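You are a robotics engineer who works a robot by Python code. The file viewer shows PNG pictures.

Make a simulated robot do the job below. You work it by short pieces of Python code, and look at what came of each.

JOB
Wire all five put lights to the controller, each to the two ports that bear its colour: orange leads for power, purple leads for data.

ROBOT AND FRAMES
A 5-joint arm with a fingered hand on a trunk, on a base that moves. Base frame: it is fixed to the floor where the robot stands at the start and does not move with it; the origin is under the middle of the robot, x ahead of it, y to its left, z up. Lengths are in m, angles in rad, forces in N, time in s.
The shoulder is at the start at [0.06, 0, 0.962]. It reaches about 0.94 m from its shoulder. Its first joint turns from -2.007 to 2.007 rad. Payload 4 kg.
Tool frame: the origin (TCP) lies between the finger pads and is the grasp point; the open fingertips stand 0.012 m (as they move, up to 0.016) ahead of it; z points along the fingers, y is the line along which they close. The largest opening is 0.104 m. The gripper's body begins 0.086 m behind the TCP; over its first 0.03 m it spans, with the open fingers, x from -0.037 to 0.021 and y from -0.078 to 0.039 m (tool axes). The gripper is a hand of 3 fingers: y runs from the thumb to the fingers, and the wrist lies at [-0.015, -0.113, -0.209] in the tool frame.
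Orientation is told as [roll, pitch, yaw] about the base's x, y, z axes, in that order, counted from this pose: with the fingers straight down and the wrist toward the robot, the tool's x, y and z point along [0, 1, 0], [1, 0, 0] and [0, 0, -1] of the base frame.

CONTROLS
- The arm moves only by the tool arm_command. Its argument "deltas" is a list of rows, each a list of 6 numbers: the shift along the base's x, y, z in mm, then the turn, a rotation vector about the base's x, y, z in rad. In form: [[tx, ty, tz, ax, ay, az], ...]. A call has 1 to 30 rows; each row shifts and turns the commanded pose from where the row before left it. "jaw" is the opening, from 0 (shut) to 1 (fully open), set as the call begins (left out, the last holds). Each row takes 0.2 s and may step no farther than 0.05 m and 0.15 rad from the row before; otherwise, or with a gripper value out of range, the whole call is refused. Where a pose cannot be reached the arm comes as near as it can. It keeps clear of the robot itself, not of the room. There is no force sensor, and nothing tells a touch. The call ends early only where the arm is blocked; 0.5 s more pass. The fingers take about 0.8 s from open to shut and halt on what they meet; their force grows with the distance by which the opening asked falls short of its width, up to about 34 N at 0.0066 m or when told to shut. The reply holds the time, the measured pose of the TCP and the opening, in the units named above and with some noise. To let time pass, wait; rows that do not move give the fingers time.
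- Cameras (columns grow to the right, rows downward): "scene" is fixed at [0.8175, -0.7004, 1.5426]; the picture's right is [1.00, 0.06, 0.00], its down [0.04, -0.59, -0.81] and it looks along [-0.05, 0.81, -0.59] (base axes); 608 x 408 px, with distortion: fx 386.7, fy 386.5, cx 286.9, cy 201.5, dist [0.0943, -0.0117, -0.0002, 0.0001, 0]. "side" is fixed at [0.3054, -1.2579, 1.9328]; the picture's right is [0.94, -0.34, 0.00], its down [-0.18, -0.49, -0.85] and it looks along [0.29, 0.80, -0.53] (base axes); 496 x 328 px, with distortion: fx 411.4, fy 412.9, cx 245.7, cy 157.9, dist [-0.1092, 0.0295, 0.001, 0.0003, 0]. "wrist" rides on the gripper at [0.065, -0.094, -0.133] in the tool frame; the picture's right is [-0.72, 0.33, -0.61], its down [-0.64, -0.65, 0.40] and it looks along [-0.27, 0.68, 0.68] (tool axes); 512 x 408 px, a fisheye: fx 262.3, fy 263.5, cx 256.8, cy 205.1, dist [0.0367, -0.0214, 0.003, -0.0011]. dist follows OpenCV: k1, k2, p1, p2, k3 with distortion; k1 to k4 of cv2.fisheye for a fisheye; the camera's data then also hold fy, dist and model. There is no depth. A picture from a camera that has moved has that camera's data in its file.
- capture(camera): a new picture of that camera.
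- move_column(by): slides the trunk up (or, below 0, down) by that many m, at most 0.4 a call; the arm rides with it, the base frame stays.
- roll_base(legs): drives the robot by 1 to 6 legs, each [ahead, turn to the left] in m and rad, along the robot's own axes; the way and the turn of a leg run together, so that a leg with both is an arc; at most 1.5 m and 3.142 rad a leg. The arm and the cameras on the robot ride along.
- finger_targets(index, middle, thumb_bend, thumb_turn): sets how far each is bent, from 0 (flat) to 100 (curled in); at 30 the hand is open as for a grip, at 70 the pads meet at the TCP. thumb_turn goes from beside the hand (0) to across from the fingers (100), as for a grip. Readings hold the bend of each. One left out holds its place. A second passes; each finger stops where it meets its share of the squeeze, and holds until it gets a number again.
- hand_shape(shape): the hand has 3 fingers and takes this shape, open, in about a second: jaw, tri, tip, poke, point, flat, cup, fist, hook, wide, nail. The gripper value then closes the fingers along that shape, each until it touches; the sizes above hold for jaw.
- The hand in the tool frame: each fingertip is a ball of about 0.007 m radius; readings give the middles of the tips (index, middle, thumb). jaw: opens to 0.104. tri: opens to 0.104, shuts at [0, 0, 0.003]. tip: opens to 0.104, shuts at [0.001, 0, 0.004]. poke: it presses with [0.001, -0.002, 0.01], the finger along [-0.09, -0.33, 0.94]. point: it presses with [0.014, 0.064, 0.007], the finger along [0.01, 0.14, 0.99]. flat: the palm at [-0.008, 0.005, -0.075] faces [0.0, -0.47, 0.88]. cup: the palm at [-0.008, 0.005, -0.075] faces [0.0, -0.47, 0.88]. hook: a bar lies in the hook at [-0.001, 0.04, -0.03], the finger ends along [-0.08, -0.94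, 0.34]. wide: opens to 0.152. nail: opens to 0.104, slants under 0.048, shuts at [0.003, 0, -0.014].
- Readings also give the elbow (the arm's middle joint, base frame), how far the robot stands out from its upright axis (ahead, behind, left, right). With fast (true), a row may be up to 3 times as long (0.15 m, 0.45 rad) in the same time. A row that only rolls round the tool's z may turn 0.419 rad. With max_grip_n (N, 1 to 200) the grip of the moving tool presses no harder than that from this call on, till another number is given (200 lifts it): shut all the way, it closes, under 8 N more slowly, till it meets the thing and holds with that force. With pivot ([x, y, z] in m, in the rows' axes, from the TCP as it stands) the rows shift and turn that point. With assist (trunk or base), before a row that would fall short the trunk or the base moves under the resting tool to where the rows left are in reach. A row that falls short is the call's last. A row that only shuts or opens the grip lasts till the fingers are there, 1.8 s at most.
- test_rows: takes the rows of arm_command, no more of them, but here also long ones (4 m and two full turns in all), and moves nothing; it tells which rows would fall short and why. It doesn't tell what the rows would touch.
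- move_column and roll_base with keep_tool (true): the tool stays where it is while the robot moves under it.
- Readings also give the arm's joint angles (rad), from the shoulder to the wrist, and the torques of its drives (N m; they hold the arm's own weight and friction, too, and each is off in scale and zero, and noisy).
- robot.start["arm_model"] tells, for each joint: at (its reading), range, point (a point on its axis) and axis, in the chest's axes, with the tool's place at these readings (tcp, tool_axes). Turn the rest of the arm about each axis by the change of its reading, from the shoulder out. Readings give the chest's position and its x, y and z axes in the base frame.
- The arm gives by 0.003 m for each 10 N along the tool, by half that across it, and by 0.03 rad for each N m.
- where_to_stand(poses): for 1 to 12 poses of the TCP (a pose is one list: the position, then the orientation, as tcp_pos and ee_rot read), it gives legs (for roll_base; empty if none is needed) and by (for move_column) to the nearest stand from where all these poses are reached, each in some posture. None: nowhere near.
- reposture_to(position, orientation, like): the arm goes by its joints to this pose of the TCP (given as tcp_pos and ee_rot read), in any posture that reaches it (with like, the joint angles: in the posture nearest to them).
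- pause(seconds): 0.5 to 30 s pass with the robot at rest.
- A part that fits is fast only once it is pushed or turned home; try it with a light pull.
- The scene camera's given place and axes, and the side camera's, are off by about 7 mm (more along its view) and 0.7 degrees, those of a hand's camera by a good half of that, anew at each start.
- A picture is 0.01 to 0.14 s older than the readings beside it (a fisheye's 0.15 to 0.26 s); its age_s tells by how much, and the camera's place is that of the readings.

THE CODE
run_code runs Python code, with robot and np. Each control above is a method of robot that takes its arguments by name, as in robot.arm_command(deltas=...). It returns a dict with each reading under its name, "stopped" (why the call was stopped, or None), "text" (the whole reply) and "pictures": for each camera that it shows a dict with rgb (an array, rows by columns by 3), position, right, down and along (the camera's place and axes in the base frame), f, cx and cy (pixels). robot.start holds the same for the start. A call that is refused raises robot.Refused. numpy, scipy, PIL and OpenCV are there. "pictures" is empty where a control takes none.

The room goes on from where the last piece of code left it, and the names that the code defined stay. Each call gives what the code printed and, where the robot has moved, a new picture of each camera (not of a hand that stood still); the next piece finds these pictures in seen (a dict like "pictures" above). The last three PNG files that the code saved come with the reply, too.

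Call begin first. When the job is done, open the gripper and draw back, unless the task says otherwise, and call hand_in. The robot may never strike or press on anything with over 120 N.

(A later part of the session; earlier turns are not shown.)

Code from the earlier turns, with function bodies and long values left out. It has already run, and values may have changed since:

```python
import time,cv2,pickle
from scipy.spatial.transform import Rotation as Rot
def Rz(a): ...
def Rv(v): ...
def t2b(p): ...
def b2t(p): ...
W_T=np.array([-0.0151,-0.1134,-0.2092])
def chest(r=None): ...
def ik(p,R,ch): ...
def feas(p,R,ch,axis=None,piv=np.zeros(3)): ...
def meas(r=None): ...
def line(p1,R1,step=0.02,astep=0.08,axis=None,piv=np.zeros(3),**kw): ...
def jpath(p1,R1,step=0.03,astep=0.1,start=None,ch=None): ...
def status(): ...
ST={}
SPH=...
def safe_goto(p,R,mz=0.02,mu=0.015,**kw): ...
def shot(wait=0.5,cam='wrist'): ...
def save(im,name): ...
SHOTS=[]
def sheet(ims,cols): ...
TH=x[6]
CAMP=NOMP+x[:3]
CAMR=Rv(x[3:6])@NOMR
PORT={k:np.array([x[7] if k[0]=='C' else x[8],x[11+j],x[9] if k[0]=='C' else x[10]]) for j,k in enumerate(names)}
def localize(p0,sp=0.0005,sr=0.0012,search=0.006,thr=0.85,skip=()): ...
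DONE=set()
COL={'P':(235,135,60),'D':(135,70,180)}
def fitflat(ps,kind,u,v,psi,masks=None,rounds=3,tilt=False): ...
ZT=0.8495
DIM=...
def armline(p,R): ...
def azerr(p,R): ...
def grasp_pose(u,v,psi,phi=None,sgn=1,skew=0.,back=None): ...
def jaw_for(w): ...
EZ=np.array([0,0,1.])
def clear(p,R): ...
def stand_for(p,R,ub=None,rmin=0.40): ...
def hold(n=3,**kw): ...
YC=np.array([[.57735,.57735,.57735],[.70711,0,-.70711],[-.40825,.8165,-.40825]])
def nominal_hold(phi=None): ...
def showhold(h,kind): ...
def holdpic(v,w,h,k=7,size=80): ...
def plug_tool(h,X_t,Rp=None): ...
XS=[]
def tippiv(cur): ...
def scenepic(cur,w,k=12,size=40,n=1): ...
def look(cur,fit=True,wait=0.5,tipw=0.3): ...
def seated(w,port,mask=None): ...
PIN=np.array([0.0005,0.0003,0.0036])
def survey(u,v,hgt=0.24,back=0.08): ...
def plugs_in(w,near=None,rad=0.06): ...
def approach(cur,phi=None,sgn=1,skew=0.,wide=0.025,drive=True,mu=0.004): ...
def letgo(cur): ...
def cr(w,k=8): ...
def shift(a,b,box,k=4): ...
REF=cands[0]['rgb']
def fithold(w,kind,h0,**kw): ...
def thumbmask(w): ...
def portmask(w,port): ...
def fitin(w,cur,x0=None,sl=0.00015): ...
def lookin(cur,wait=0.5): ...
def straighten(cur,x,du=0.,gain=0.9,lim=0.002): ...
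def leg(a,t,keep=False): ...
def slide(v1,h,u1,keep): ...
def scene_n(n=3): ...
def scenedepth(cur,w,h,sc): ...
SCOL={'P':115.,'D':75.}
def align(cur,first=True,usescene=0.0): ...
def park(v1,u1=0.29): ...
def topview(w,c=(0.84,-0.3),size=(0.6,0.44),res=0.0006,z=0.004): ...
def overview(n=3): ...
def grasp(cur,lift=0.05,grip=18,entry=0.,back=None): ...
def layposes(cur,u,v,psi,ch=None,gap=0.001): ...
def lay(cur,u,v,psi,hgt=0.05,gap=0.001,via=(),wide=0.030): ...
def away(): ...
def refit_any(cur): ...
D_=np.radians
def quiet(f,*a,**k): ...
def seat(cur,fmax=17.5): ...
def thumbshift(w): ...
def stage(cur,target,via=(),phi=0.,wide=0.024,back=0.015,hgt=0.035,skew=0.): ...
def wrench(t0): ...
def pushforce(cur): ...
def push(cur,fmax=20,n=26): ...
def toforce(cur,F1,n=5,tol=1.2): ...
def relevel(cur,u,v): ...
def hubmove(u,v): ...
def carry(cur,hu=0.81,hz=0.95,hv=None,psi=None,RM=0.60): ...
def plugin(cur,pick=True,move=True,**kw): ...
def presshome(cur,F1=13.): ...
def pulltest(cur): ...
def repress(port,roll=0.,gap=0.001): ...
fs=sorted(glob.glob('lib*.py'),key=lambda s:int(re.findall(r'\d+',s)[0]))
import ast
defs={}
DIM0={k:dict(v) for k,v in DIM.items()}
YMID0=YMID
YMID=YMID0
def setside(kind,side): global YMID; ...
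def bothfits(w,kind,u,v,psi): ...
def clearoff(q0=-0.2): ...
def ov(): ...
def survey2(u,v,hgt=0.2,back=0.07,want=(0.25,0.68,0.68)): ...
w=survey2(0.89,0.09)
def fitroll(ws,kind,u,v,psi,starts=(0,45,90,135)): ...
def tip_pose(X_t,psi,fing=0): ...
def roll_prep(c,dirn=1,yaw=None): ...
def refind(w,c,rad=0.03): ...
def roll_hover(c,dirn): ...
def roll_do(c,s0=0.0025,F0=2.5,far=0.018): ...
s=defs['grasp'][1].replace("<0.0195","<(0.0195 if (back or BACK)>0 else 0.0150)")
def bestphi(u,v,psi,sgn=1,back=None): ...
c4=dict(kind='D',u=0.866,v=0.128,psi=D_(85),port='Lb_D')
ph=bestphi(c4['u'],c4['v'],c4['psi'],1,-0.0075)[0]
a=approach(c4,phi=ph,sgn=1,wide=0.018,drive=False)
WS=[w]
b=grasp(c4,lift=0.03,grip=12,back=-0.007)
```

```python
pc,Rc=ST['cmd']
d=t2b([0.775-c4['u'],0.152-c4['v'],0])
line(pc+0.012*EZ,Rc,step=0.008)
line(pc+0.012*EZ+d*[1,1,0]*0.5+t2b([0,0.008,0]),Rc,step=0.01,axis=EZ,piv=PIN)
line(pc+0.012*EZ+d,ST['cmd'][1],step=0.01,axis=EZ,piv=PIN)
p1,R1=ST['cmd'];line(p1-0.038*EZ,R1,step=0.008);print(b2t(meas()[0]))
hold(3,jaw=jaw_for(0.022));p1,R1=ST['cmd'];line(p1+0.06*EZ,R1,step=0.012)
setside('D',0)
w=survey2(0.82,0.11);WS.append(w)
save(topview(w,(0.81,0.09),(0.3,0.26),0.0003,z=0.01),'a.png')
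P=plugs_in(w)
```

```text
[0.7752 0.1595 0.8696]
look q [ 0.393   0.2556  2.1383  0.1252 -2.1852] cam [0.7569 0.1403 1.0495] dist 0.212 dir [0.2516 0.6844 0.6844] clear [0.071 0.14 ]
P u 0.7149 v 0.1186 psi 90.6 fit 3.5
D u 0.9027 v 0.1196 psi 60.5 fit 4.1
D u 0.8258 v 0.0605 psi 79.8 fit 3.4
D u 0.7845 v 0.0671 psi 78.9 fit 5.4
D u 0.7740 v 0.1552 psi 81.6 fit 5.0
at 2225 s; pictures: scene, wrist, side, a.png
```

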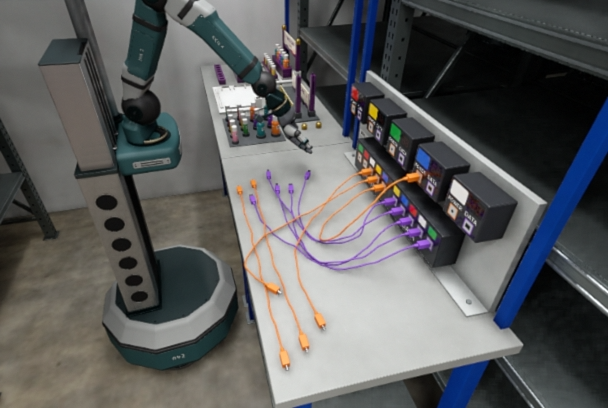

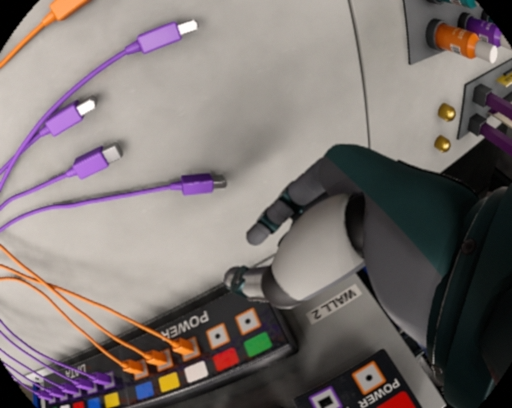

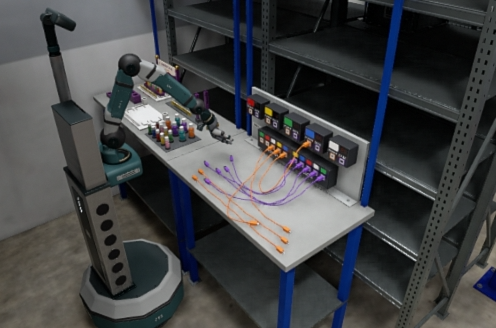

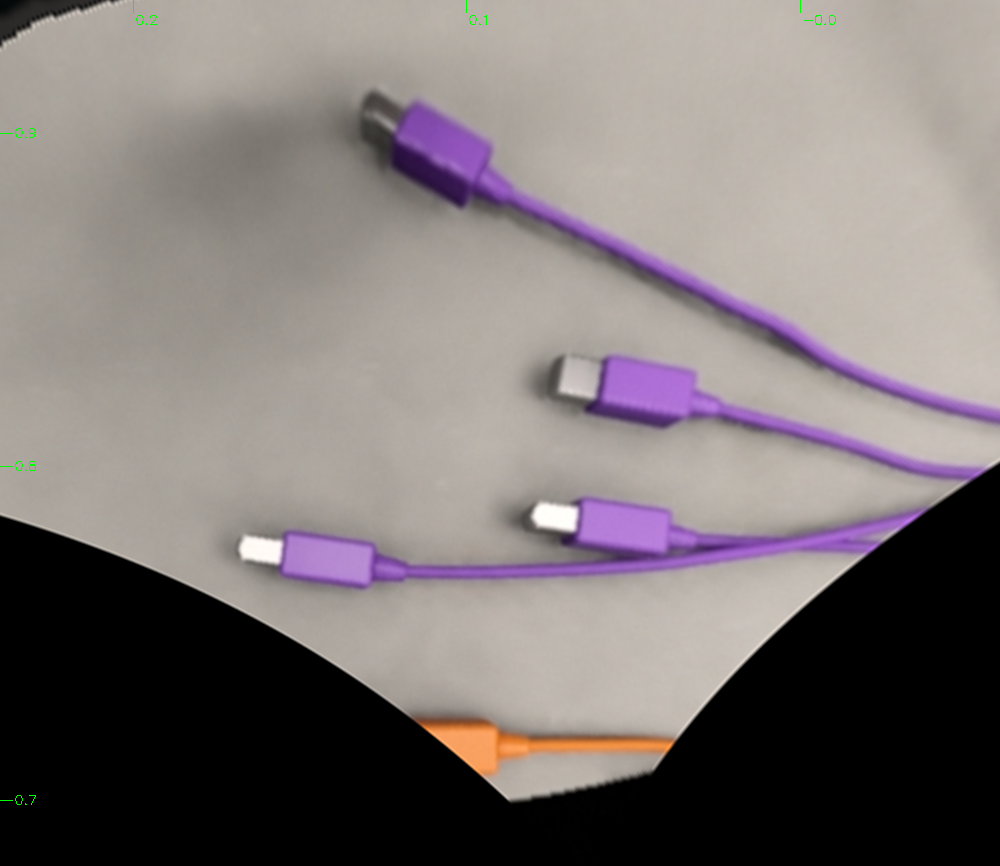

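```python
obs=[(WS[0],0.9125,0.096,82,1),(WS[0],0.8656,0.1274,86.5,1),(WS[0],0.8242,0.0608,86,0),(WS[0],0.7832,0.0685,81,1),(WS[1],0.9027,0.1196,60.5,1),(WS[1],0.774,0.1552,81.6,1),(WS[1],0.8258,0.0605,80,0)]
G0=dict(DIM0['D'])
for W_,H_,r_ in [(15.6,12.9,2.4),(15.6,13.7,2.4),(15.6,14.5,2.4),(15.0,13.7,1.6),(15.0,14.4,1.6),(15,15,1.6),(14.4,14.4,1.0),(14.4,13.6,1.0)]:
    DIM0['D'].update(W=W_/1000,H=H_/1000,r=r_/1000);E=[]
    for ww,u,v,ps,sd in obs:
        setside('D',sd);x,e,vs,_=fitflat([ww],'D',u,v,D_(ps),rounds=2);E.append(e)
    print(W_,H_,r_,np.round(E,2),np.mean(E).round(3))
DIM0['D']=G0;setside('D',0)
```

```text
15.6 12.9 2.4 [3.71 3.72 3.64 3.89 4.22 4.04 3.5 ] 3.816
15.6 13.7 2.4 [3.38 3.51 3.64 3.73 4.08 4.08 3.5 ] 3.704
15.6 14.5 2.4 [3.26 3.59 3.67 3.82 4.09 4.23 3.56] 3.745
15.0 13.7 1.6 [3.33 3.5  3.58 3.69 4.09 4.09 3.56] 3.692
15.0 14.4 1.6 [3.35 3.62 3.62 3.82 4.16 4.23 3.64] 3.776
15 15 1.6 [3.53 3.85 3.65 4.01 4.31 4.35 3.72] 3.918
14.4 14.4 1.0 [3.41 3.67 3.61 3.85 4.21 4.24 3.74] 3.818
14.4 13.6 1.0 [3.32 3.5  3.58 3.7  4.09 4.09 3.66] 3.707
at 2225 s; pictures: none, as the robot has not moved
```

```python
s='''
def setside(kind,side):
    global YMID
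    g=dict(DIM0[kind])
    if side: g['W'],g['H'],g['tw'],g['th'],g['r']=0.0137,0.0154,g['th'],g['tw'],0.0021
    DIM[kind].update(g);YMID=YMID0-0.0008*side
def RHO(cur): return Rv([cur.get('rho',0.),0,0])
def port_tool(cur,gap):
    return plug_tool(cur['h'],PORT[cur['port']]-[gap+DIM[cur['kind']]['T'],0,0],Rz(TH)@RHO(cur))
def tipstate(cur,w,h=None):
    h=h or cur['h'];tp,tR=w['tool2'];T=DIM[cur['kind']]['T']
    return (b2t(tp+tR@(h[0]+h[1][:,0]*T))-PORT[cur['port']]),Rot.from_matrix(Rz(-TH)@tR@h[1]@RHO(cur).T).as_euler('xyz',degrees=True)
def letgo(cur):
    hold(2,jaw=jaw_for(0.025));pc,Rc=ST['cmd'];M=RHO(cur)
    line(pc+t2b(M@[-0.012,0,0.022]),Rc,step=0.006);line(pc+t2b(M@[-0.055,0,0.035]),Rc,step=0.012)
    if cur['kind']=='D': setside('D',0)
    DONE.add(cur['port']);w=localize(shot());SHOTS.pop();x,b=seated(w,cur['port']);setside('P',0);return b
'''+defs['fitin'][1].replace("R=R0_@Rv(x[3:]);return","R=R0_@Rv(x[3:])@RHO(cur);return")+'\n'
s+=defs['scenedepth'][1].replace("([-BACK-0.008,-0.006,0.003],0.010))","([-BACK-0.008,-0.006,0.003],0.010))+((([-BACK,0.0125,0.003],0.007),) if cur.get('rho') else ())")+'\n'
open('lib45.py','w').write(s);exec(s)
setside('D',1)
cur=dict(kind='D',u=0.9027,v=0.1196,psi=D_(60.5),port='Ly_D',rho=-np.pi/2)
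a=approach(cur);b=grasp(cur);save(np.hstack([a,b]),'a.png');status()
```

```text
stand [ 0.2778 -0.1144  0.0509] wanted 0.284 -0.107 az err deg 0.14
hover fit [0.9001 0.1192 1.0422] psi 59.7 e 3.5 moved mm [-2.6 -0.4]
yaw left over 0.0
before closing: off mm [ 0.2 -0.1  2.4] [-0.6  0.1  1.1] w 0.0245 tq [-0.44, -16.03, -4.9, -1.05, 0.0]
held width 0.0107 [[0.0008, 0.0095, 0.0041], [-0.009, -0.0019, -0.0576], [-0.0006, -0.0132, 0.0019]]
hold shoulder [ 1.03  0.94 -2.13] tip [13.    1.41 -2.78] roll,pitch,yaw [-2.   3.1  2.2] fit 3.0
tcp_t [0.8914 0.1014 0.9114] err mm [ 1.824  -1.1293 -0.1805] deg [-0.18 -0.1  -0.1 ] base [ 0.2778 -0.1143  0.0509] chest z 1.0485 w 0.0107 q [-0.251  0.513  2.206 -0.681  1.176]
at 2260 s; pictures: scene, wrist, side, a.png
```

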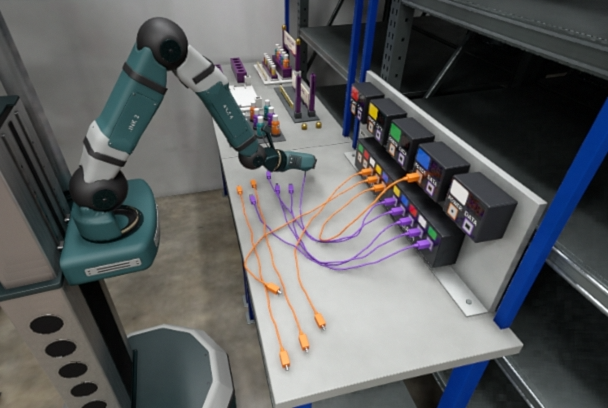

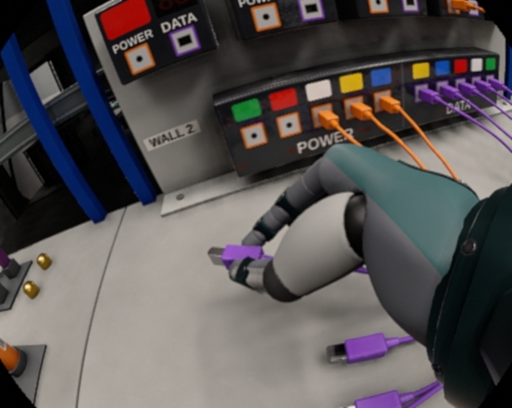

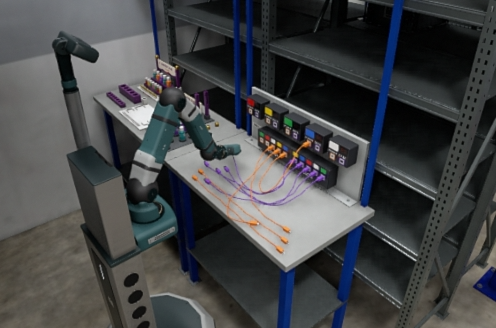

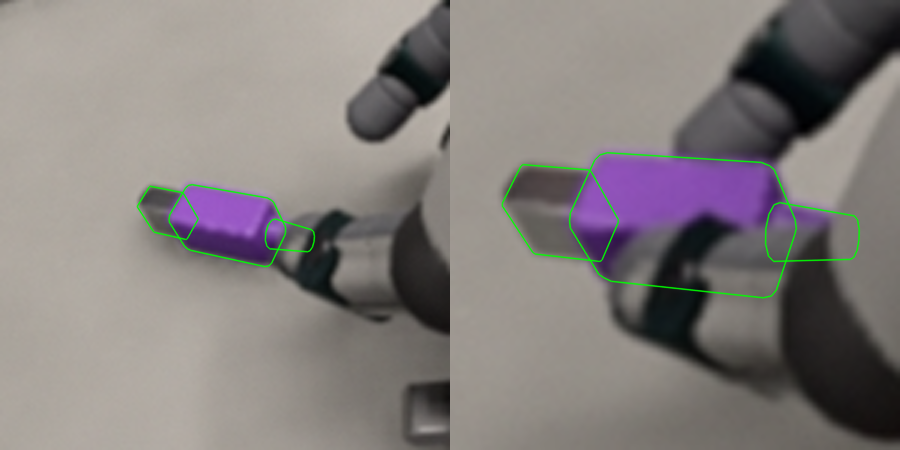

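```python
carry(cur,hz=0.97,hu=0.82,hv=0.04,psi=35.);status()
p,R=port_tool(cur,0.09);print(b2t(p),ik(*feas(p,R,chest()),chest()))
ps=jpath(*feas(p+0.03*EZ,R,chest()),0.02,0.07)
print(np.array([np.r_[b2t(a),b2t(a+b@W_T),b2t(a+b@CAMP),clear(a,b)] for a,b in ps[::4]]).round(3))
```

```text
hubs 0.82 0.04, 0.79 0.08 stand -0.11 -> 0.04 -> 0.45
stand [ 0.2889  0.4527 -0.0611] wanted 0.290 0.446 az err deg 0.03
tcp_t [0.7747 0.0644 0.9685] err mm [0. 0. 0.] deg [0. 0. 0.] base [ 0.2889  0.4527 -0.0611] chest z 1.0472 w 0.0095 q [0.735 0.665 1.26  1.216 0.848]
[ 0.9307 -0.023   1.0495] (array([ 0.643 ,  1.0001,  1.5215, -1.6093,  0.108 ]), np.float64(0.5542899845065113))
[[ 0.779  0.062  0.971  0.753  0.037  1.207  0.835  0.061  1.14   0.099  0.192]
 [ 0.794  0.053  0.982  0.734  0.064  1.213  0.824  0.085  1.155  0.113  0.203]
 [ 0.81   0.045  0.993  0.716  0.088  1.208  0.812  0.107  1.16   0.128  0.215]
 [ 0.825  0.036  1.005  0.701  0.11   1.194  0.801  0.127  1.156  0.143  0.212]
 [ 0.841  0.027  1.016  0.69   0.126  1.172  0.794  0.144  1.142  0.15   0.195]
 [ 0.857  0.019  1.027  0.685  0.137  1.142  0.79   0.154  1.121  0.157  0.179]
 [ 0.872  0.01   1.038  0.686  0.142  1.106  0.793  0.159  1.095  0.165  0.164]
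 [ 0.888  0.001  1.049  0.694  0.139  1.067  0.802  0.156  1.065  0.168  0.149]
 [ 0.903 -0.008  1.06   0.711  0.13   1.027  0.819  0.147  1.034  0.128  0.136]
 [ 0.919 -0.016  1.071  0.737  0.113  0.989  0.843  0.131  1.005  0.09   0.122]]
at 2332 s; pictures: scene, wrist, side
```

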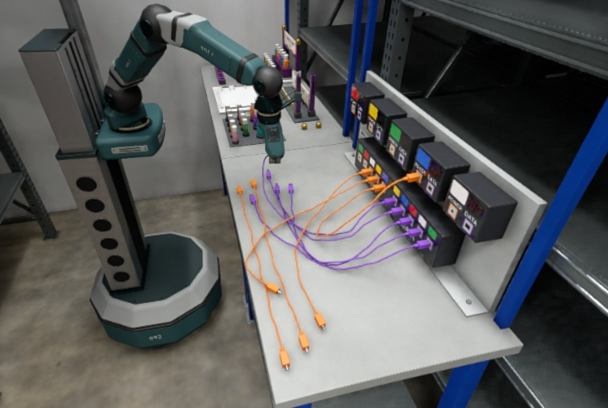

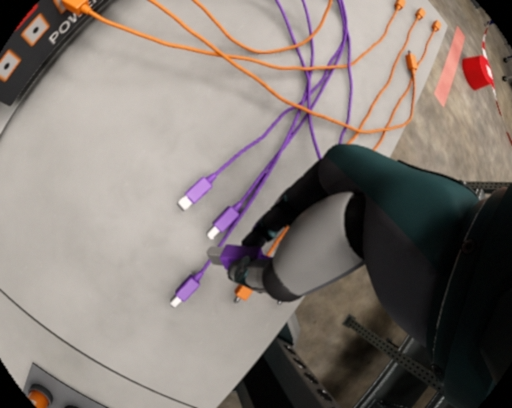

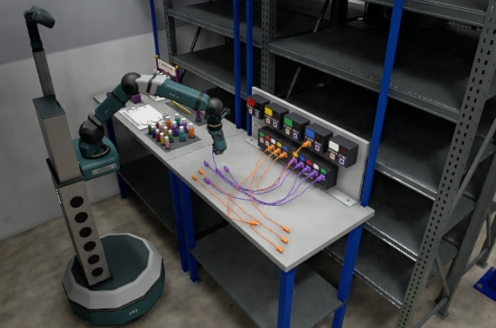

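```python
p,R=port_tool(cur,0.09);safe_goto(*feas(p+0.02*EZ,R,chest()),step=0.02,astep=0.06);status()
w=localize(shot());SHOTS.pop();h,e,v,sd=fithold(w,'D',cur['h'],sy=0.0001);print(showhold(h,'D'),e,w['thumb'],w['ports'],tipstate(cur,w,h));save(holdpic(v,w,h,k=5,size=90),'a.png')
```

```text
tcp_t [ 0.9286 -0.0233  1.068 ] err mm [-2.1121 -0.3708 -1.5468] deg [ 0.13 -0.03  0.03] base [ 0.2888  0.4527 -0.0611] chest z 1.0473 w 0.0095 q [ 0.646  0.958  1.543 -1.588  0.112]
shoulder [ 2.64  0.73 -1.34] tip [14.63  0.54 -1.51] roll,pitch,yaw [ 1.4  0.8 -0.9] 4.1887231300771015 (array([-1.7127,  3.8375]), np.float64(-0.0030248345068578752), 0.823626697063446) ['Ly_P', 'Ly_D', 'Lg_P', 'Lg_D', 'Lw_P'] (array([-0.0896, -0.0008,  0.0178]), array([ 5.025 , -4.5143, -0.6546]))
at 2343 s; pictures: scene, wrist, side, a.png
```

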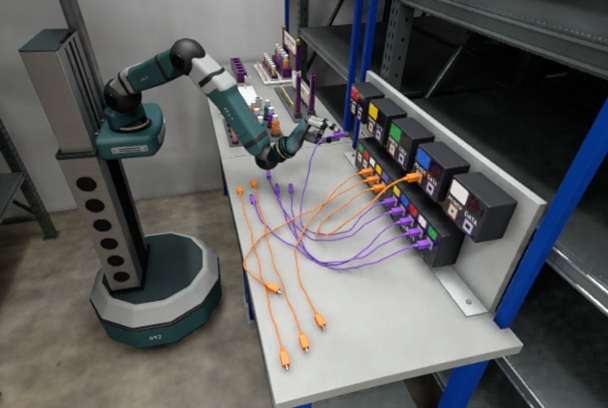

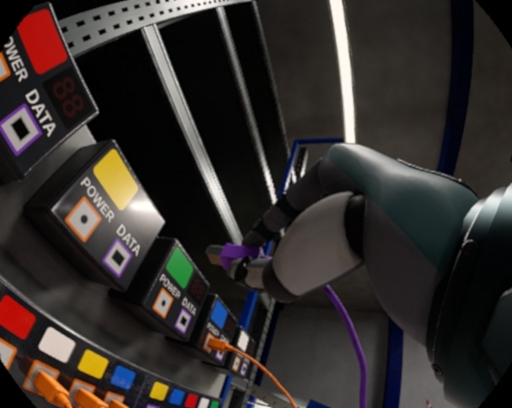

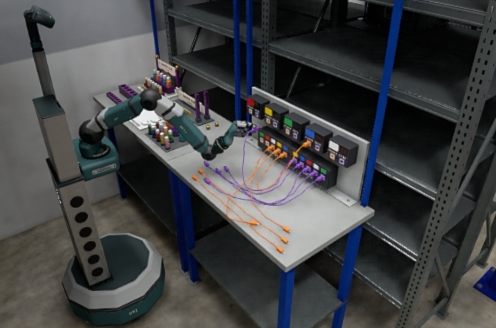

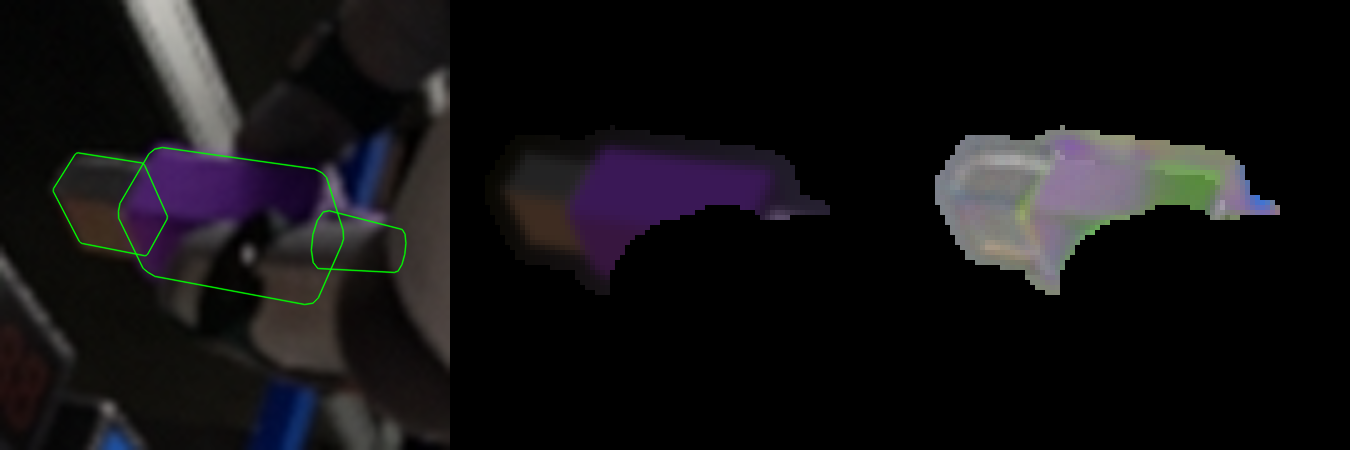

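```python
for f in fs:
    t=open(f).read();tree=ast.parse(t)
    for n in tree.body:
        if isinstance(n,ast.ClassDef): print('#',f);print(ast.get_source_segment(t,n))
print(YC,COL,SCOL)
im=w['rgb'][205:300,195:300].astype(np.float32);save(cv2.resize((255*(im/255)**0.5).astype(np.uint8),None,fx=9,fy=9,interpolation=cv2.INTER_CUBIC),'a.png')
```

```text
# lib1.py
class Stop(Exception): pass
# lib5.py
class View:
    def __init__(s,p,kind,X,R,margin=4,mask=None,front=None,bg=None):
        s.p=p;s.kind=kind;g=DIM[kind];c=X+R@[-0.01,0,0];z=c-p['position'];s.dist=np.linalg.norm(z);z/=s.dist
        x=np.cross(p['down'],z);x/=np.linalg.norm(x);s.Rv=np.array([x,np.cross(z,x),z]).T
        P=parts(kind,g);uv=proj(p,np.vstack([a[0] for a in P])@R.T+X);h,w=p['rgb'].shape[:2]
        lo=np.maximum(uv.min(0)-margin-2,0).astype(int);hi=np.minimum(uv.max(0)+margin+3,[w,h]).astype(int);s.box=(*lo,*hi)
        U,Vv=np.meshgrid(np.arange(lo[0],hi[0]),np.arange(lo[1],hi[1]));uv=np.c_[U.ravel(),Vv.ravel()]
        d=ray(p,uv)@s.Rv;pix=d[:,:2]/d[:,2:]*p['f']
        ds=[sdist(s.pr(a[0]@R.T+X),pix) for a in P];k=np.min(ds,0)<margin
        k&=inview(p,uv,1)
        cab=np.vstack([_C*0.004+[-g['L']-g['B']+0.0015,0,0],_C*0.005+[-g['L']-g['B']-0.02,0,0]])
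        k&=sdist(s.pr(cab@R.T+X),pix)>0.5
        if mask is not None: k&=~mask[uv[:,1],uv[:,0]]
        s.uv=uv[k];s.pix=pix[k];s.I=p['rgb'][s.uv[:,1],s.uv[:,0]].astype(float);s.w=np.ones(len(s.I))
        s.n=(s.pix-s.pix.mean(0))/30;s.sig=1.05
        s.bg=None if bg is None else bg[s.uv[:,1],s.uv[:,0]].astype(float)
    def pr(s,P):
        c=(P-s.p['position'])@s.Rv;return c[:,:2]/c[:,2:]*s.p['f']
    def design(s,X,R,g=None):
        g=g or DIM[s.kind];P=parts(s.kind,g);cam=R.T@(s.p['position']-X)
        order=[0,1,2] if cam[0]>0 else ([2,1,0] if cam[0]<-g['L'] else [1,0,2])
        rest=np.ones(len(s.pix));cols=[];s.lab=[]
        for i in order:
            pts,c,h=P[i];d=sdist(s.pr(pts@R.T+X),s.pix);al=ndtr(-d/s.sig);cov=al*rest;rest=rest*(1-al)
            if c is None:
                cols.append(cov);s.lab.append(i)
                if i==0:
                    a,b=s.pr(np.array([[0,0,0],[g['T'],0,0]])@R.T+X);n=np.array([a[1]-b[1],b[0]-a[0]]);n/=np.linalg.norm(n)+1e-9
                    t=(s.pix-a)@n/(g['tw']/2/s.dist*s.p['f'])
                    for t0 in (-0.35,0.35): cols.append(cov*np.exp(-((t-t0)/0.4)**2)*ndtr((-d-1.5)/0.7));s.lab.append(3)
                continue
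            ws=[]
            for ax in range(3):
                sg=np.sign(cam[ax]-c[ax])
                if abs(cam[ax]-c[ax])<=h[ax]: ws.append(np.zeros(len(d)));continue
                ws.append(ndtr(-sdist(s.pr((c+_S[_S[:,ax]==sg]*h)@R.T+X),s.pix)/(s.sig*1.25))+1e-9)
            ws=np.array(ws);ws/=ws.sum(0)+1e-12
            for w in ws: cols.append(cov*w);s.lab.append(i)
        s.rest=rest
        cols+=[rest,rest*s.n[:,0],rest*s.n[:,1]];s.lab+=[4,3,3]
        return np.array(cols).T
    def res(s,X,R,g=None,keep=False):
        A=s.design(X,R,g);Aw=A*s.w[:,None];I=s.I
        lab=np.array(s.lab);c0=np.zeros((len(lab),3));c0[lab==0]=120;c0[(lab==1)|(lab==2)]=COL[s.kind];c0[lab==4]=170
        lam=0.05
        C=c0+np.linalg.solve(Aw.T@Aw+lam*np.eye(len(lab)),Aw.T@((I-A@c0)*s.w[:,None]))
        E=I-A@C;m=E.mean(1,keepdims=True);E=(E-m)+LW*m
        if keep: s.model=A@C;s.E=E;s.C=C
        return (E*s.w[:,None]).ravel()
    def reweight(s,X,R,g=None,c=14.):
        s.res(X,R,g,True);s.w=1/np.sqrt(1+(np.linalg.norm(s.E,axis=1)/c)**2)
    def picture(s,X,R,g=None,k=6,size=None):
        g=g or DIM[s.kind];x0,y0,x1,y1=s.box
        if size: cx,cy=(x0+x1)//2,(y0+y1)//2;x0,y0=max(0,cx-size//2),max(0,cy-size//2);x1,y1=x0+size,y0+size
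        im=cv2.resize(s.p['rgb'][y0:y1,x0:x1],None,fx=k,fy=k,interpolation=cv2.INTER_CUBIC)
        for pts,c,h in parts(s.kind,g):
            uv=(proj(s.p,pts@R.T+X)-[x0,y0]+.5)*k-.5
            cv2.polylines(im,[(cv2.convexHull(uv.astype(np.float32))*16).astype(np.int32)],True,(0,255,0),1,cv2.LINE_AA,4)
        return im
# lib12.py
class HView(View):
    """as View; brightness counts only away from the fingers"""
    def setup(s,X,R,tipw=0.5,bodyw=0.3):
        g=DIM[s.kind];P=parts(s.kind,g);dt=sdist(s.pr(P[0][0]@R.T+X),s.pix);db=sdist(s.pr(P[1][0]@R.T+X),s.pix)
        s.lw=np.where(db<-2.0,bodyw,0.04);s.lw[(dt<4)&(db>-2)]=tipw;s.J=s.I@YC.T;return s
    def res(s,X,R,g=None,keep=False):
        A=s.design(X,R,g);lab=np.array(s.lab);c0=np.zeros((len(lab),3));c0[lab==0]=120;c0[(lab==1)|(lab==2)]=COL[s.kind];c0[lab==4]=160;c0=c0@YC.T
        E=np.zeros_like(s.J);M=np.zeros_like(s.J)
        for ch,w,lam in ((slice(0,1),s.w*s.lw,0.01),(slice(1,3),s.w,np.where((lab==0)|(lab==3),3.,0.05))):
            Aw=A*w[:,None];C=c0[:,ch]+np.linalg.solve(Aw.T@Aw+lam*np.eye(len(lab)),Aw.T@((s.J[:,ch]-A@c0[:,ch])*w[:,None]))
            M[:,ch]=A@C
        E=s.J-M;E[:,0]*=s.lw
        if keep: s.model=M@YC;s.E=E
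        return (E*s.w[:,None]).ravel()
[[ 0.5774  0.5774  0.5774]
 [ 0.7071  0.     -0.7071]
 [-0.4083  0.8165 -0.4083]] {'P': (235, 135, 60), 'D': (135, 70, 180)} {'P': 115.0, 'D': 75.0}
at 2343 s; pictures: a.png
```

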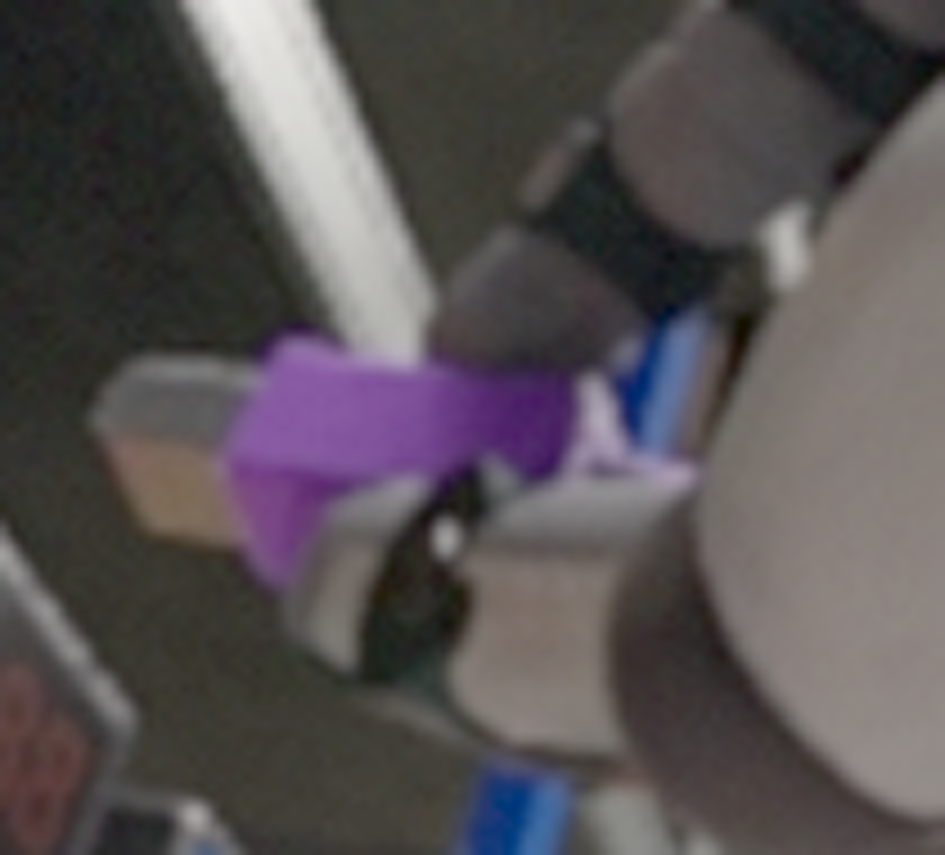

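```python
s='''
SHADE=[False]
if 'HView0' not in globals(): HView0=HView
class HView(HView0):
    def setup(s,X,R,tipw=0.5,bodyw=0.3):
        if SHADE[0]: s.I=255*((s.I+3)/258)**0.65
        return HView0.setup(s,X,R,tipw,bodyw)
    def design(s,X,R,g=None):
        A=HView0.design(s,X,R,g)
        if not SHADE[0]: return A
        if not hasattr(s,'tb'):
            a,b=s.pr(np.array([[0,0,0],[-0.028,0,0]])@R.T+X);t=(s.pix-a)@(b-a)/np.sum((b-a)**2);s.tb=[ndtr((t-t0)/0.14) for t0 in (0.2,0.45,0.7)]
        body=A[:,np.array(s.lab)==1].sum(1);s.lab=s.lab+[5]*3
        return np.c_[A,np.array([body*b for b in s.tb]).T]
'''
open('lib46.py','w').write(s);exec(s)
SHADE[0]=True
h,e,v,sd=fithold(w,'D',cur['h'],sy=0.0001);print(showhold(h,'D'),e,sd.round(2),tipstate(cur,w,h));print(showhold(cur['h'],'D'))
v.p=dict(w,rgb=(255*(w['rgb']/255)**0.6).astype(np.uint8));save(holdpic(v,w,h,k=5,size=90),'a.png')
```

```text
shoulder [ 1.87  1.49 -0.31] tip [13.87  1.75 -0.04] roll,pitch,yaw [ 2.5 -1.3  1.3] 3.5629390364803504 [0.22 0.04 0.22 1.24 0.83 0.64] (array([-0.0903,  0.0008,  0.0167]), array([ 6.0447, -2.5144,  1.5908]))
shoulder [ 1.03  0.94 -2.13] tip [13.    1.41 -2.78] roll,pitch,yaw [-2.   3.1  2.2]
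at 2343 s; pictures: a.png
```

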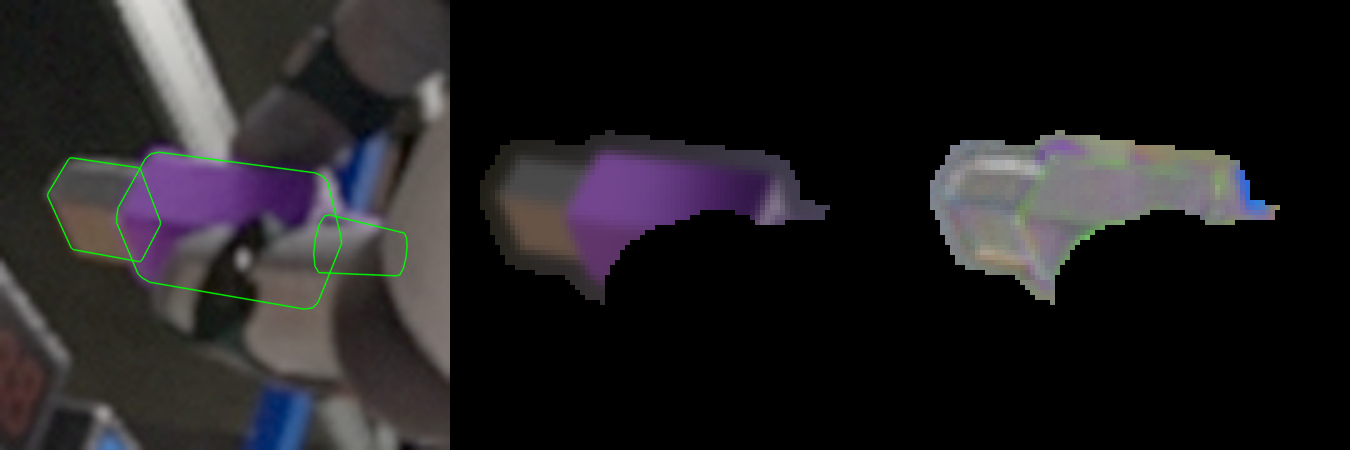

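```python
cur['h']=h
a=align(cur);save(a,'a.png');status();print(cur['s'],cur['tip'])
```

```text
tip [-22.97   1.14  -5.52] ang [1.5 3.8 1.1] | by hand [-23.21   1.45  -4.54] | fit 4.0 n3 lag [-1.2  1.3 -4.4] tq [-0.33, -23.81, -7.21, -0.84, 0.06] w 0.0095
tip [-12.56  -0.67   2.28] ang [-1.7 -1.9 -0.6] | by hand [-12.23  -0.11   0.88] | fit 3.6 n3 lag [-1.4  1.3 -3.5] tq [-0.36, -24.3, -7.39, -0.78, 0.06] w 0.0095
hold shoulder [ 1.89  0.88 -1.13] tip [13.88  1.39 -1.  ] roll,pitch,yaw [ 3.9 -0.6  2.4] thumb -1.91
scene depth shift -0.50 mm n 62 rms 3.2 [76.  5.]
tip [-3.25 -0.57  0.4 ] ang [-0.  -0.2  0. ] | by hand [-3.25 -0.57  0.4 ] | fit 0.0 n3 lag [-1.7  0.7 -3.2] tq [-0.36, -24.15, -7.71, -0.87, 0.05] w 0.0095
tip [-2.91  0.08 -0.02] ang [-0.  -0.1  0. ] | by hand [-2.91  0.08 -0.02] | fit 0.0 n3 lag [-1.5  1.  -3.3] tq [-0.27, -24.22, -7.81, -0.86, 0.07] w 0.0095
tcp_t [ 1.0168 -0.0247  1.0505] err mm [-2.1803 -0.904  -1.8074] deg [ 0.08  0.1  -0.27] base [ 0.2888  0.4527 -0.0611] chest z 1.0472 w 0.0095 q [ 0.569  1.21   1.101 -1.463 -0.037]
-0.0004999999999999961 [-0.0029  0.0001 -0.    ]
at 2350 s; pictures: scene, wrist, side, a.png
```

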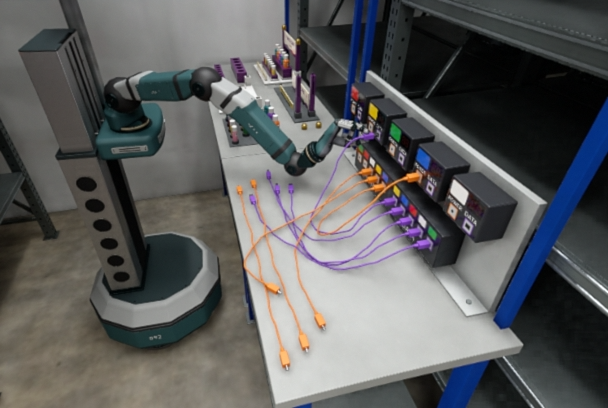

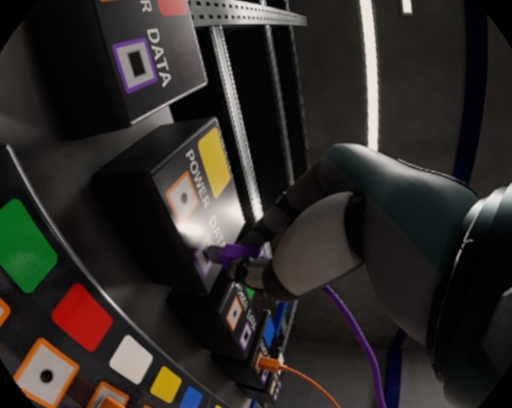

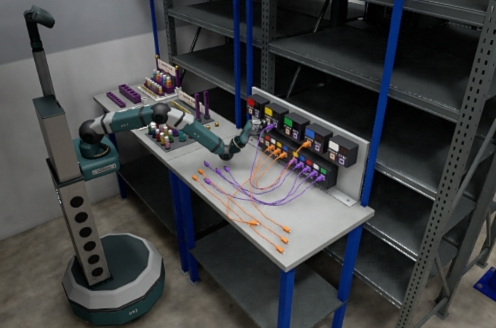

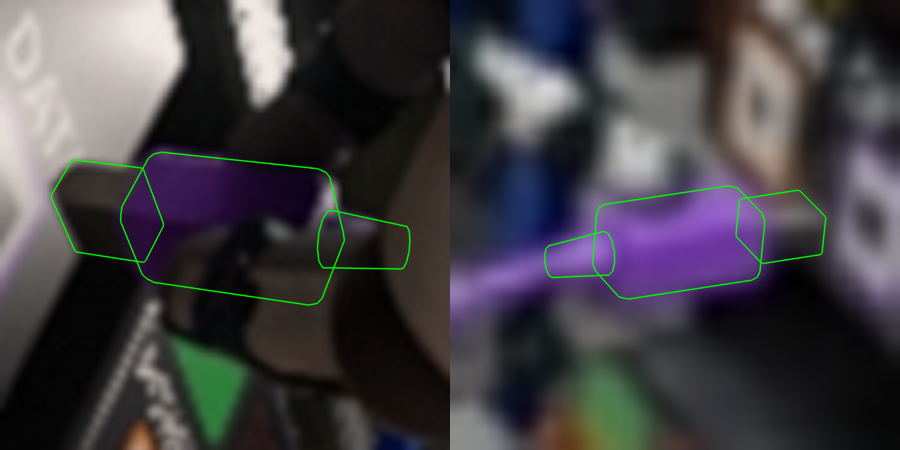

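```python
pics=push(cur,fmax=18,n=14);save(sheet(pics[-8:],4),'a.png')
```

```text
depth -0.16 off [-0.01 -0.01] ang [ 0.8 -3.2  1. ] F 0.3 fit 2.2 | ymid-thumb 1.13 thumb -2.40 | hold shoulder [1.18 1.14 0.1 ] tip [13.18  1.    0.36] roll,pitch,yaw [ 4.8 -1.3 -0.7] w 0.0098
depth 0.43 off [-0.01 -0.01] ang [ 1.  -2.1 -0.7] F 2.2 fit 2.1 | ymid-thumb 0.20 thumb -2.18 | hold shoulder [0.57 2.17 0.14] tip [12.56  2.27  0.07] roll,pitch,yaw [5.  0.4 0.5] w 0.0098
depth 0.95 off [-0.01 -0.01] ang [ 1.1 -1.5 -1.4] F 4.4 fit 2.1 | ymid-thumb -0.13 thumb -2.11 | hold shoulder [0.01 2.55 0.24] tip [12.    2.76  0.03] roll,pitch,yaw [5. 1. 1.] w 0.0098
depth 1.74 off [-0.01 -0.01] ang [ 1.3 -2.4 -0.3] F 5.9 fit 2.1 | ymid-thumb 0.05 thumb -2.21 | hold shoulder [-0.02  2.23  0.43] tip [11.98  2.26  0.41] roll,pitch,yaw [5.3 0.1 0.1] w 0.0098
depth 4.54 off [-0.01 -0.01] ang [ 1.4 -1.7 -0.4] F 4.2 fit 2.2 | ymid-thumb 0.73 thumb -2.73 | hold shoulder [ 0.62  2.27 -0.11] tip [12.62  2.4  -0.14] roll,pitch,yaw [5.3 0.1 0.6] w 0.0103
depth 5.16 off [-0.02 -0.02] ang [ 1.2 -1.8  0.8] F 6.5 fit 2.4 | ymid-thumb 0.86 thumb -2.77 | hold shoulder [0.52 2.16 0.23] tip [12.51  2.28  0.44] roll,pitch,yaw [ 5.2 -1.   0.6] w 0.0104
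depth 5.78 off [-0.01 -0.01] ang [ 1.4 -0.6  0.7] F 7.9 fit 2.4 | ymid-thumb 1.25 thumb -3.04 | hold shoulder [ 0.5   2.43 -0.16] tip [12.49  2.79  0.05] roll,pitch,yaw [ 5.4 -1.   1.7] w 0.0105
depth 6.21 off [-0.01 -0.02] ang [ 1.3 -0.3  1.3] F 9.9 fit 2.4 | ymid-thumb 1.31 thumb -3.00 | hold shoulder [0.37 2.4  0.1 ] tip [12.35  2.82  0.45] roll,pitch,yaw [ 5.3 -1.7  2. ] w 0.0106
depth 6.83 off [-0.01 -0.01] ang [ 1.5 -0.1  1.6] F 12.8 fit 2.5 | ymid-thumb 1.02 thumb -2.57 | hold shoulder [ 0.12  2.32 -0.09] tip [12.11  2.75  0.32] roll,pitch,yaw [ 5.6 -1.9  2.1] w 0.0106
depth 7.36 off [-0.01 -0.02] ang [1.3 0.1 1.7] F 14.7 fit 2.5 | ymid-thumb 1.31 thumb -2.72 | hold shoulder [-0.06  2.21 -0.21] tip [11.92  2.69  0.21] roll,pitch,yaw [ 5.4 -2.   2.3] w 0.0106
depth 7.73 off [-0.01 -0.02] ang [ 1.4 -0.   1.3] F 17.0 fit 2.5 | ymid-thumb 1.28 thumb -2.78 | hold shoulder [-0.46  2.24 -0.18] tip [11.52  2.69  0.16] roll,pitch,yaw [ 5.4 -1.6  2.2] w 0.0109
depth 11.06 off [-0.02 -0.02] ang [ 1.3 -0.6  0.8] F 12.2 fit 2.5 | ymid-thumb 1.01 thumb -2.46 | hold shoulder [-0.63  2.04 -0.38] tip [11.36  2.37 -0.2 ] roll,pitch,yaw [ 5.4 -0.9  1.6] w 0.0109
depth 11.30 off [-0.01 -0.01] ang [ 1.2 -0.   0.5] F 13.4 fit 2.4 | ymid-thumb 1.26 thumb -2.55 | hold shoulder [-0.72  2.03 -0.58] tip [11.28  2.47 -0.43] roll,pitch,yaw [ 5.2 -0.7  2.1] w 0.0109
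push ends: ok True force [13.4 -2.6  1.8] [[0.0016, 0.0094, 0.0031], [-0.009, -0.0019, -0.0576], [-0.0014, -0.0128, 0.0017]]
at 2363 s; pictures: scene, wrist, side, a.png
```

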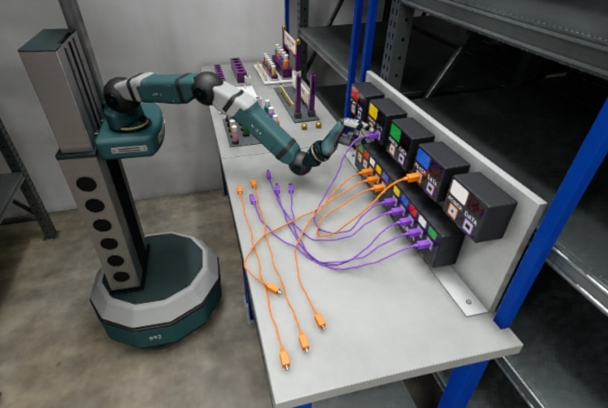

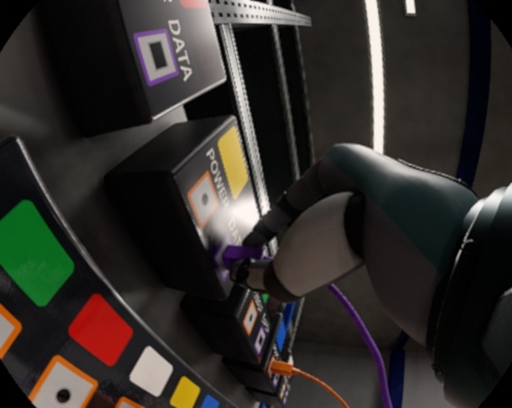

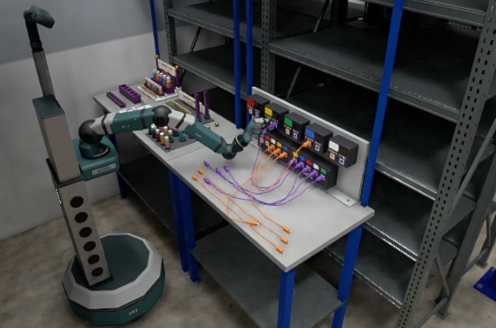

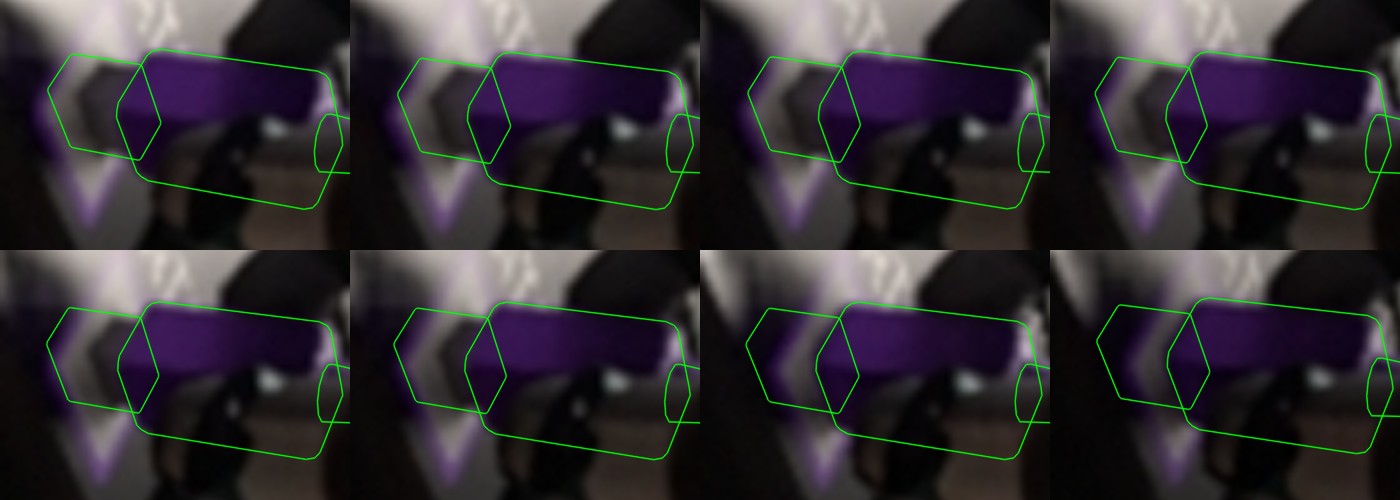

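```python
ok,t=quiet(pulltest,cur);print(t.strip().split('\n')[-1])
if ok:
    b=letgo(cur);SHADE[0]=False;save(b,'a.png')
    pickle.dump(dict(DONE=DONE,PORT=PORT,TH=TH,CAMP=CAMP,CAMR=CAMR,XS=XS,REF=REF),open('state.pkl','wb'))
status()
```

```text
pull -3.3 N at depth 11.2 holds True ; home at 11.3
Ly_D shoulder off mm [-1.17 -0.01 -0.02] deg [ 3.6  0.1 -1.6] fit 3.4
tcp_t [0.9773 0.0128 1.0504] err mm [-2.811   0.4835 -2.8086] deg [ 0.07 -0.02 -0.08] base [ 0.2888  0.4527 -0.0611] chest z 1.0489 w 0.0276 q [ 0.562  1.075  1.401 -1.63  -0.04 ]
at 2374 s; pictures: scene, wrist, side, a.png
```

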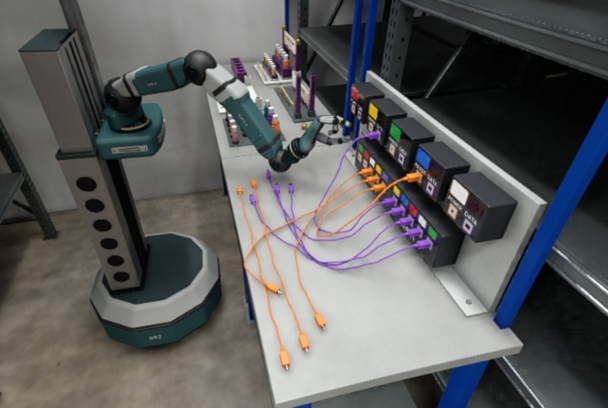

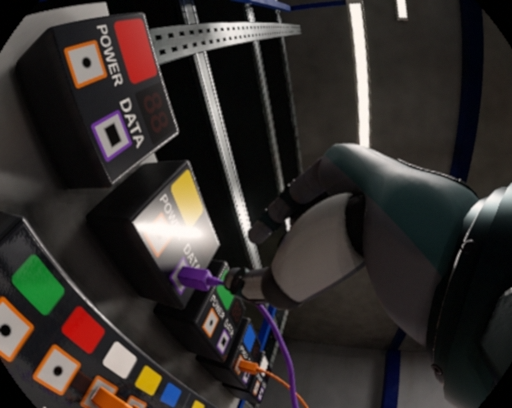

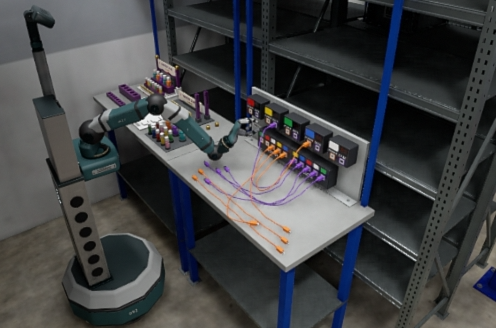

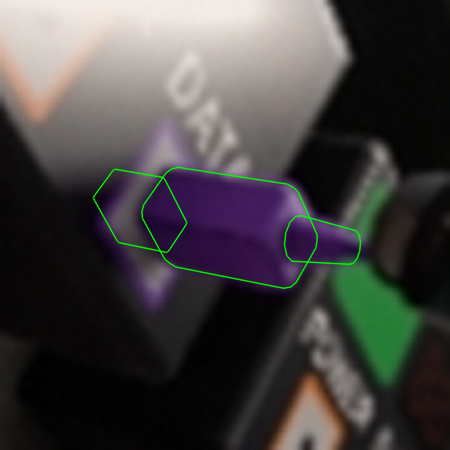

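```python
open('lib47.py','w').write('''
def checkseat(port,off=(-0.07,0.02,0.045),others=()):
    p,R=plug_tool(nominal_hold(),PORT[port]);p,R=feas(p+t2b(list(off)),R,chest(),axis=EZ,piv=PIN)
    safe_goto(p,R,step=0.02,astep=0.07,mu=0.008);w=localize(shot());SHOTS.pop();print(w['ports'],w['locerr'])
    return np.hstack([seated(w,k)[1] for k in (port,)+tuple(others)])
''');exec(open('lib47.py').read())
pc,Rc=ST['cmd'];line(pc+t2b([-0.04,0.03,0.04]),Rc,step=0.015)
save(checkseat('Ly_D'),'a.png')
```

```text
['Lr_D', 'Ly_P', 'Lg_P', 'Lg_D', 'Cg_P', 'Cr_P'] 0.03527552151769822
Ly_D shoulder off mm [-0.14 -0.06  0.04] deg [-1.8 -1.   1.6] fit 3.7
at 2382 s; pictures: scene, wrist, side, a.png
```

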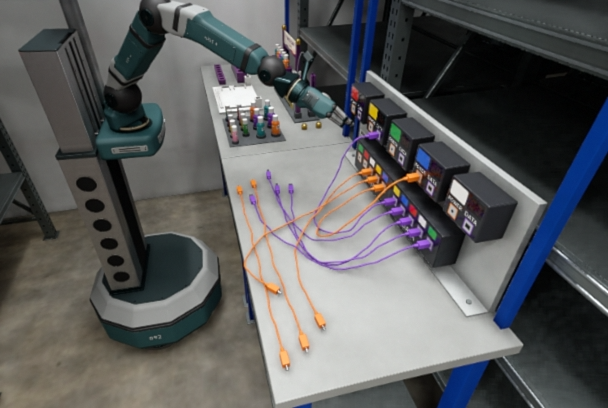

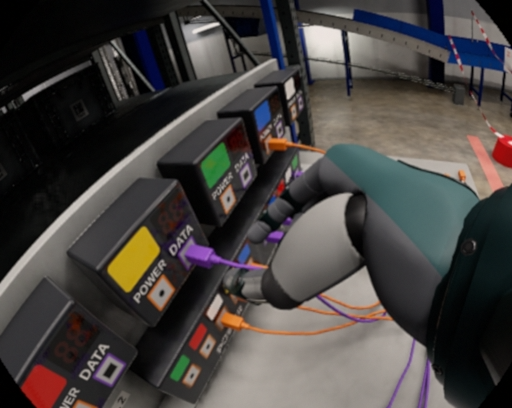

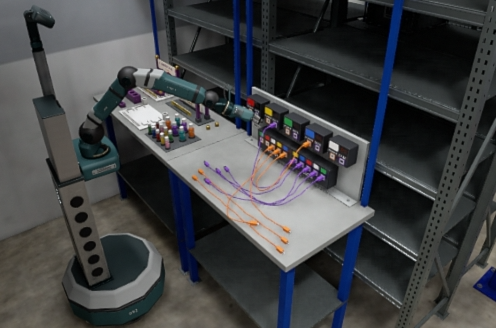

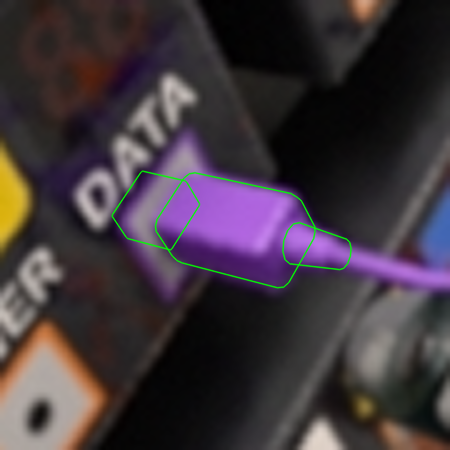

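```python
pc,Rc=ST['cmd'];line(pc+t2b([-0.04,0.03,0.04]),Rc,step=0.015)
cur=dict(kind='P',u=0.7149,v=0.1186,psi=D_(90.6),port='Cr_P')
a=approach(cur);save(a,'a.png');status()
```

```text
stand [ 0.2852 -0.355  -0.0271] wanted 0.285 -0.358 az err deg -0.26
hover fit [0.7143 0.1188 1.5659] psi 89.7 e 3.5 moved mm [-0.6  0.2]
tcp_t [0.7162 0.059  0.8851] err mm [ 1.0212  0.1254 -0.8672] deg [-0.11 -0.05  0.18] base [ 0.2852 -0.355  -0.0271] chest z 1.0489 w 0.0276 q [-0.801  0.524  2.293 -0.744  1.119]
at 2409 s; pictures: scene, wrist, side, a.png
```

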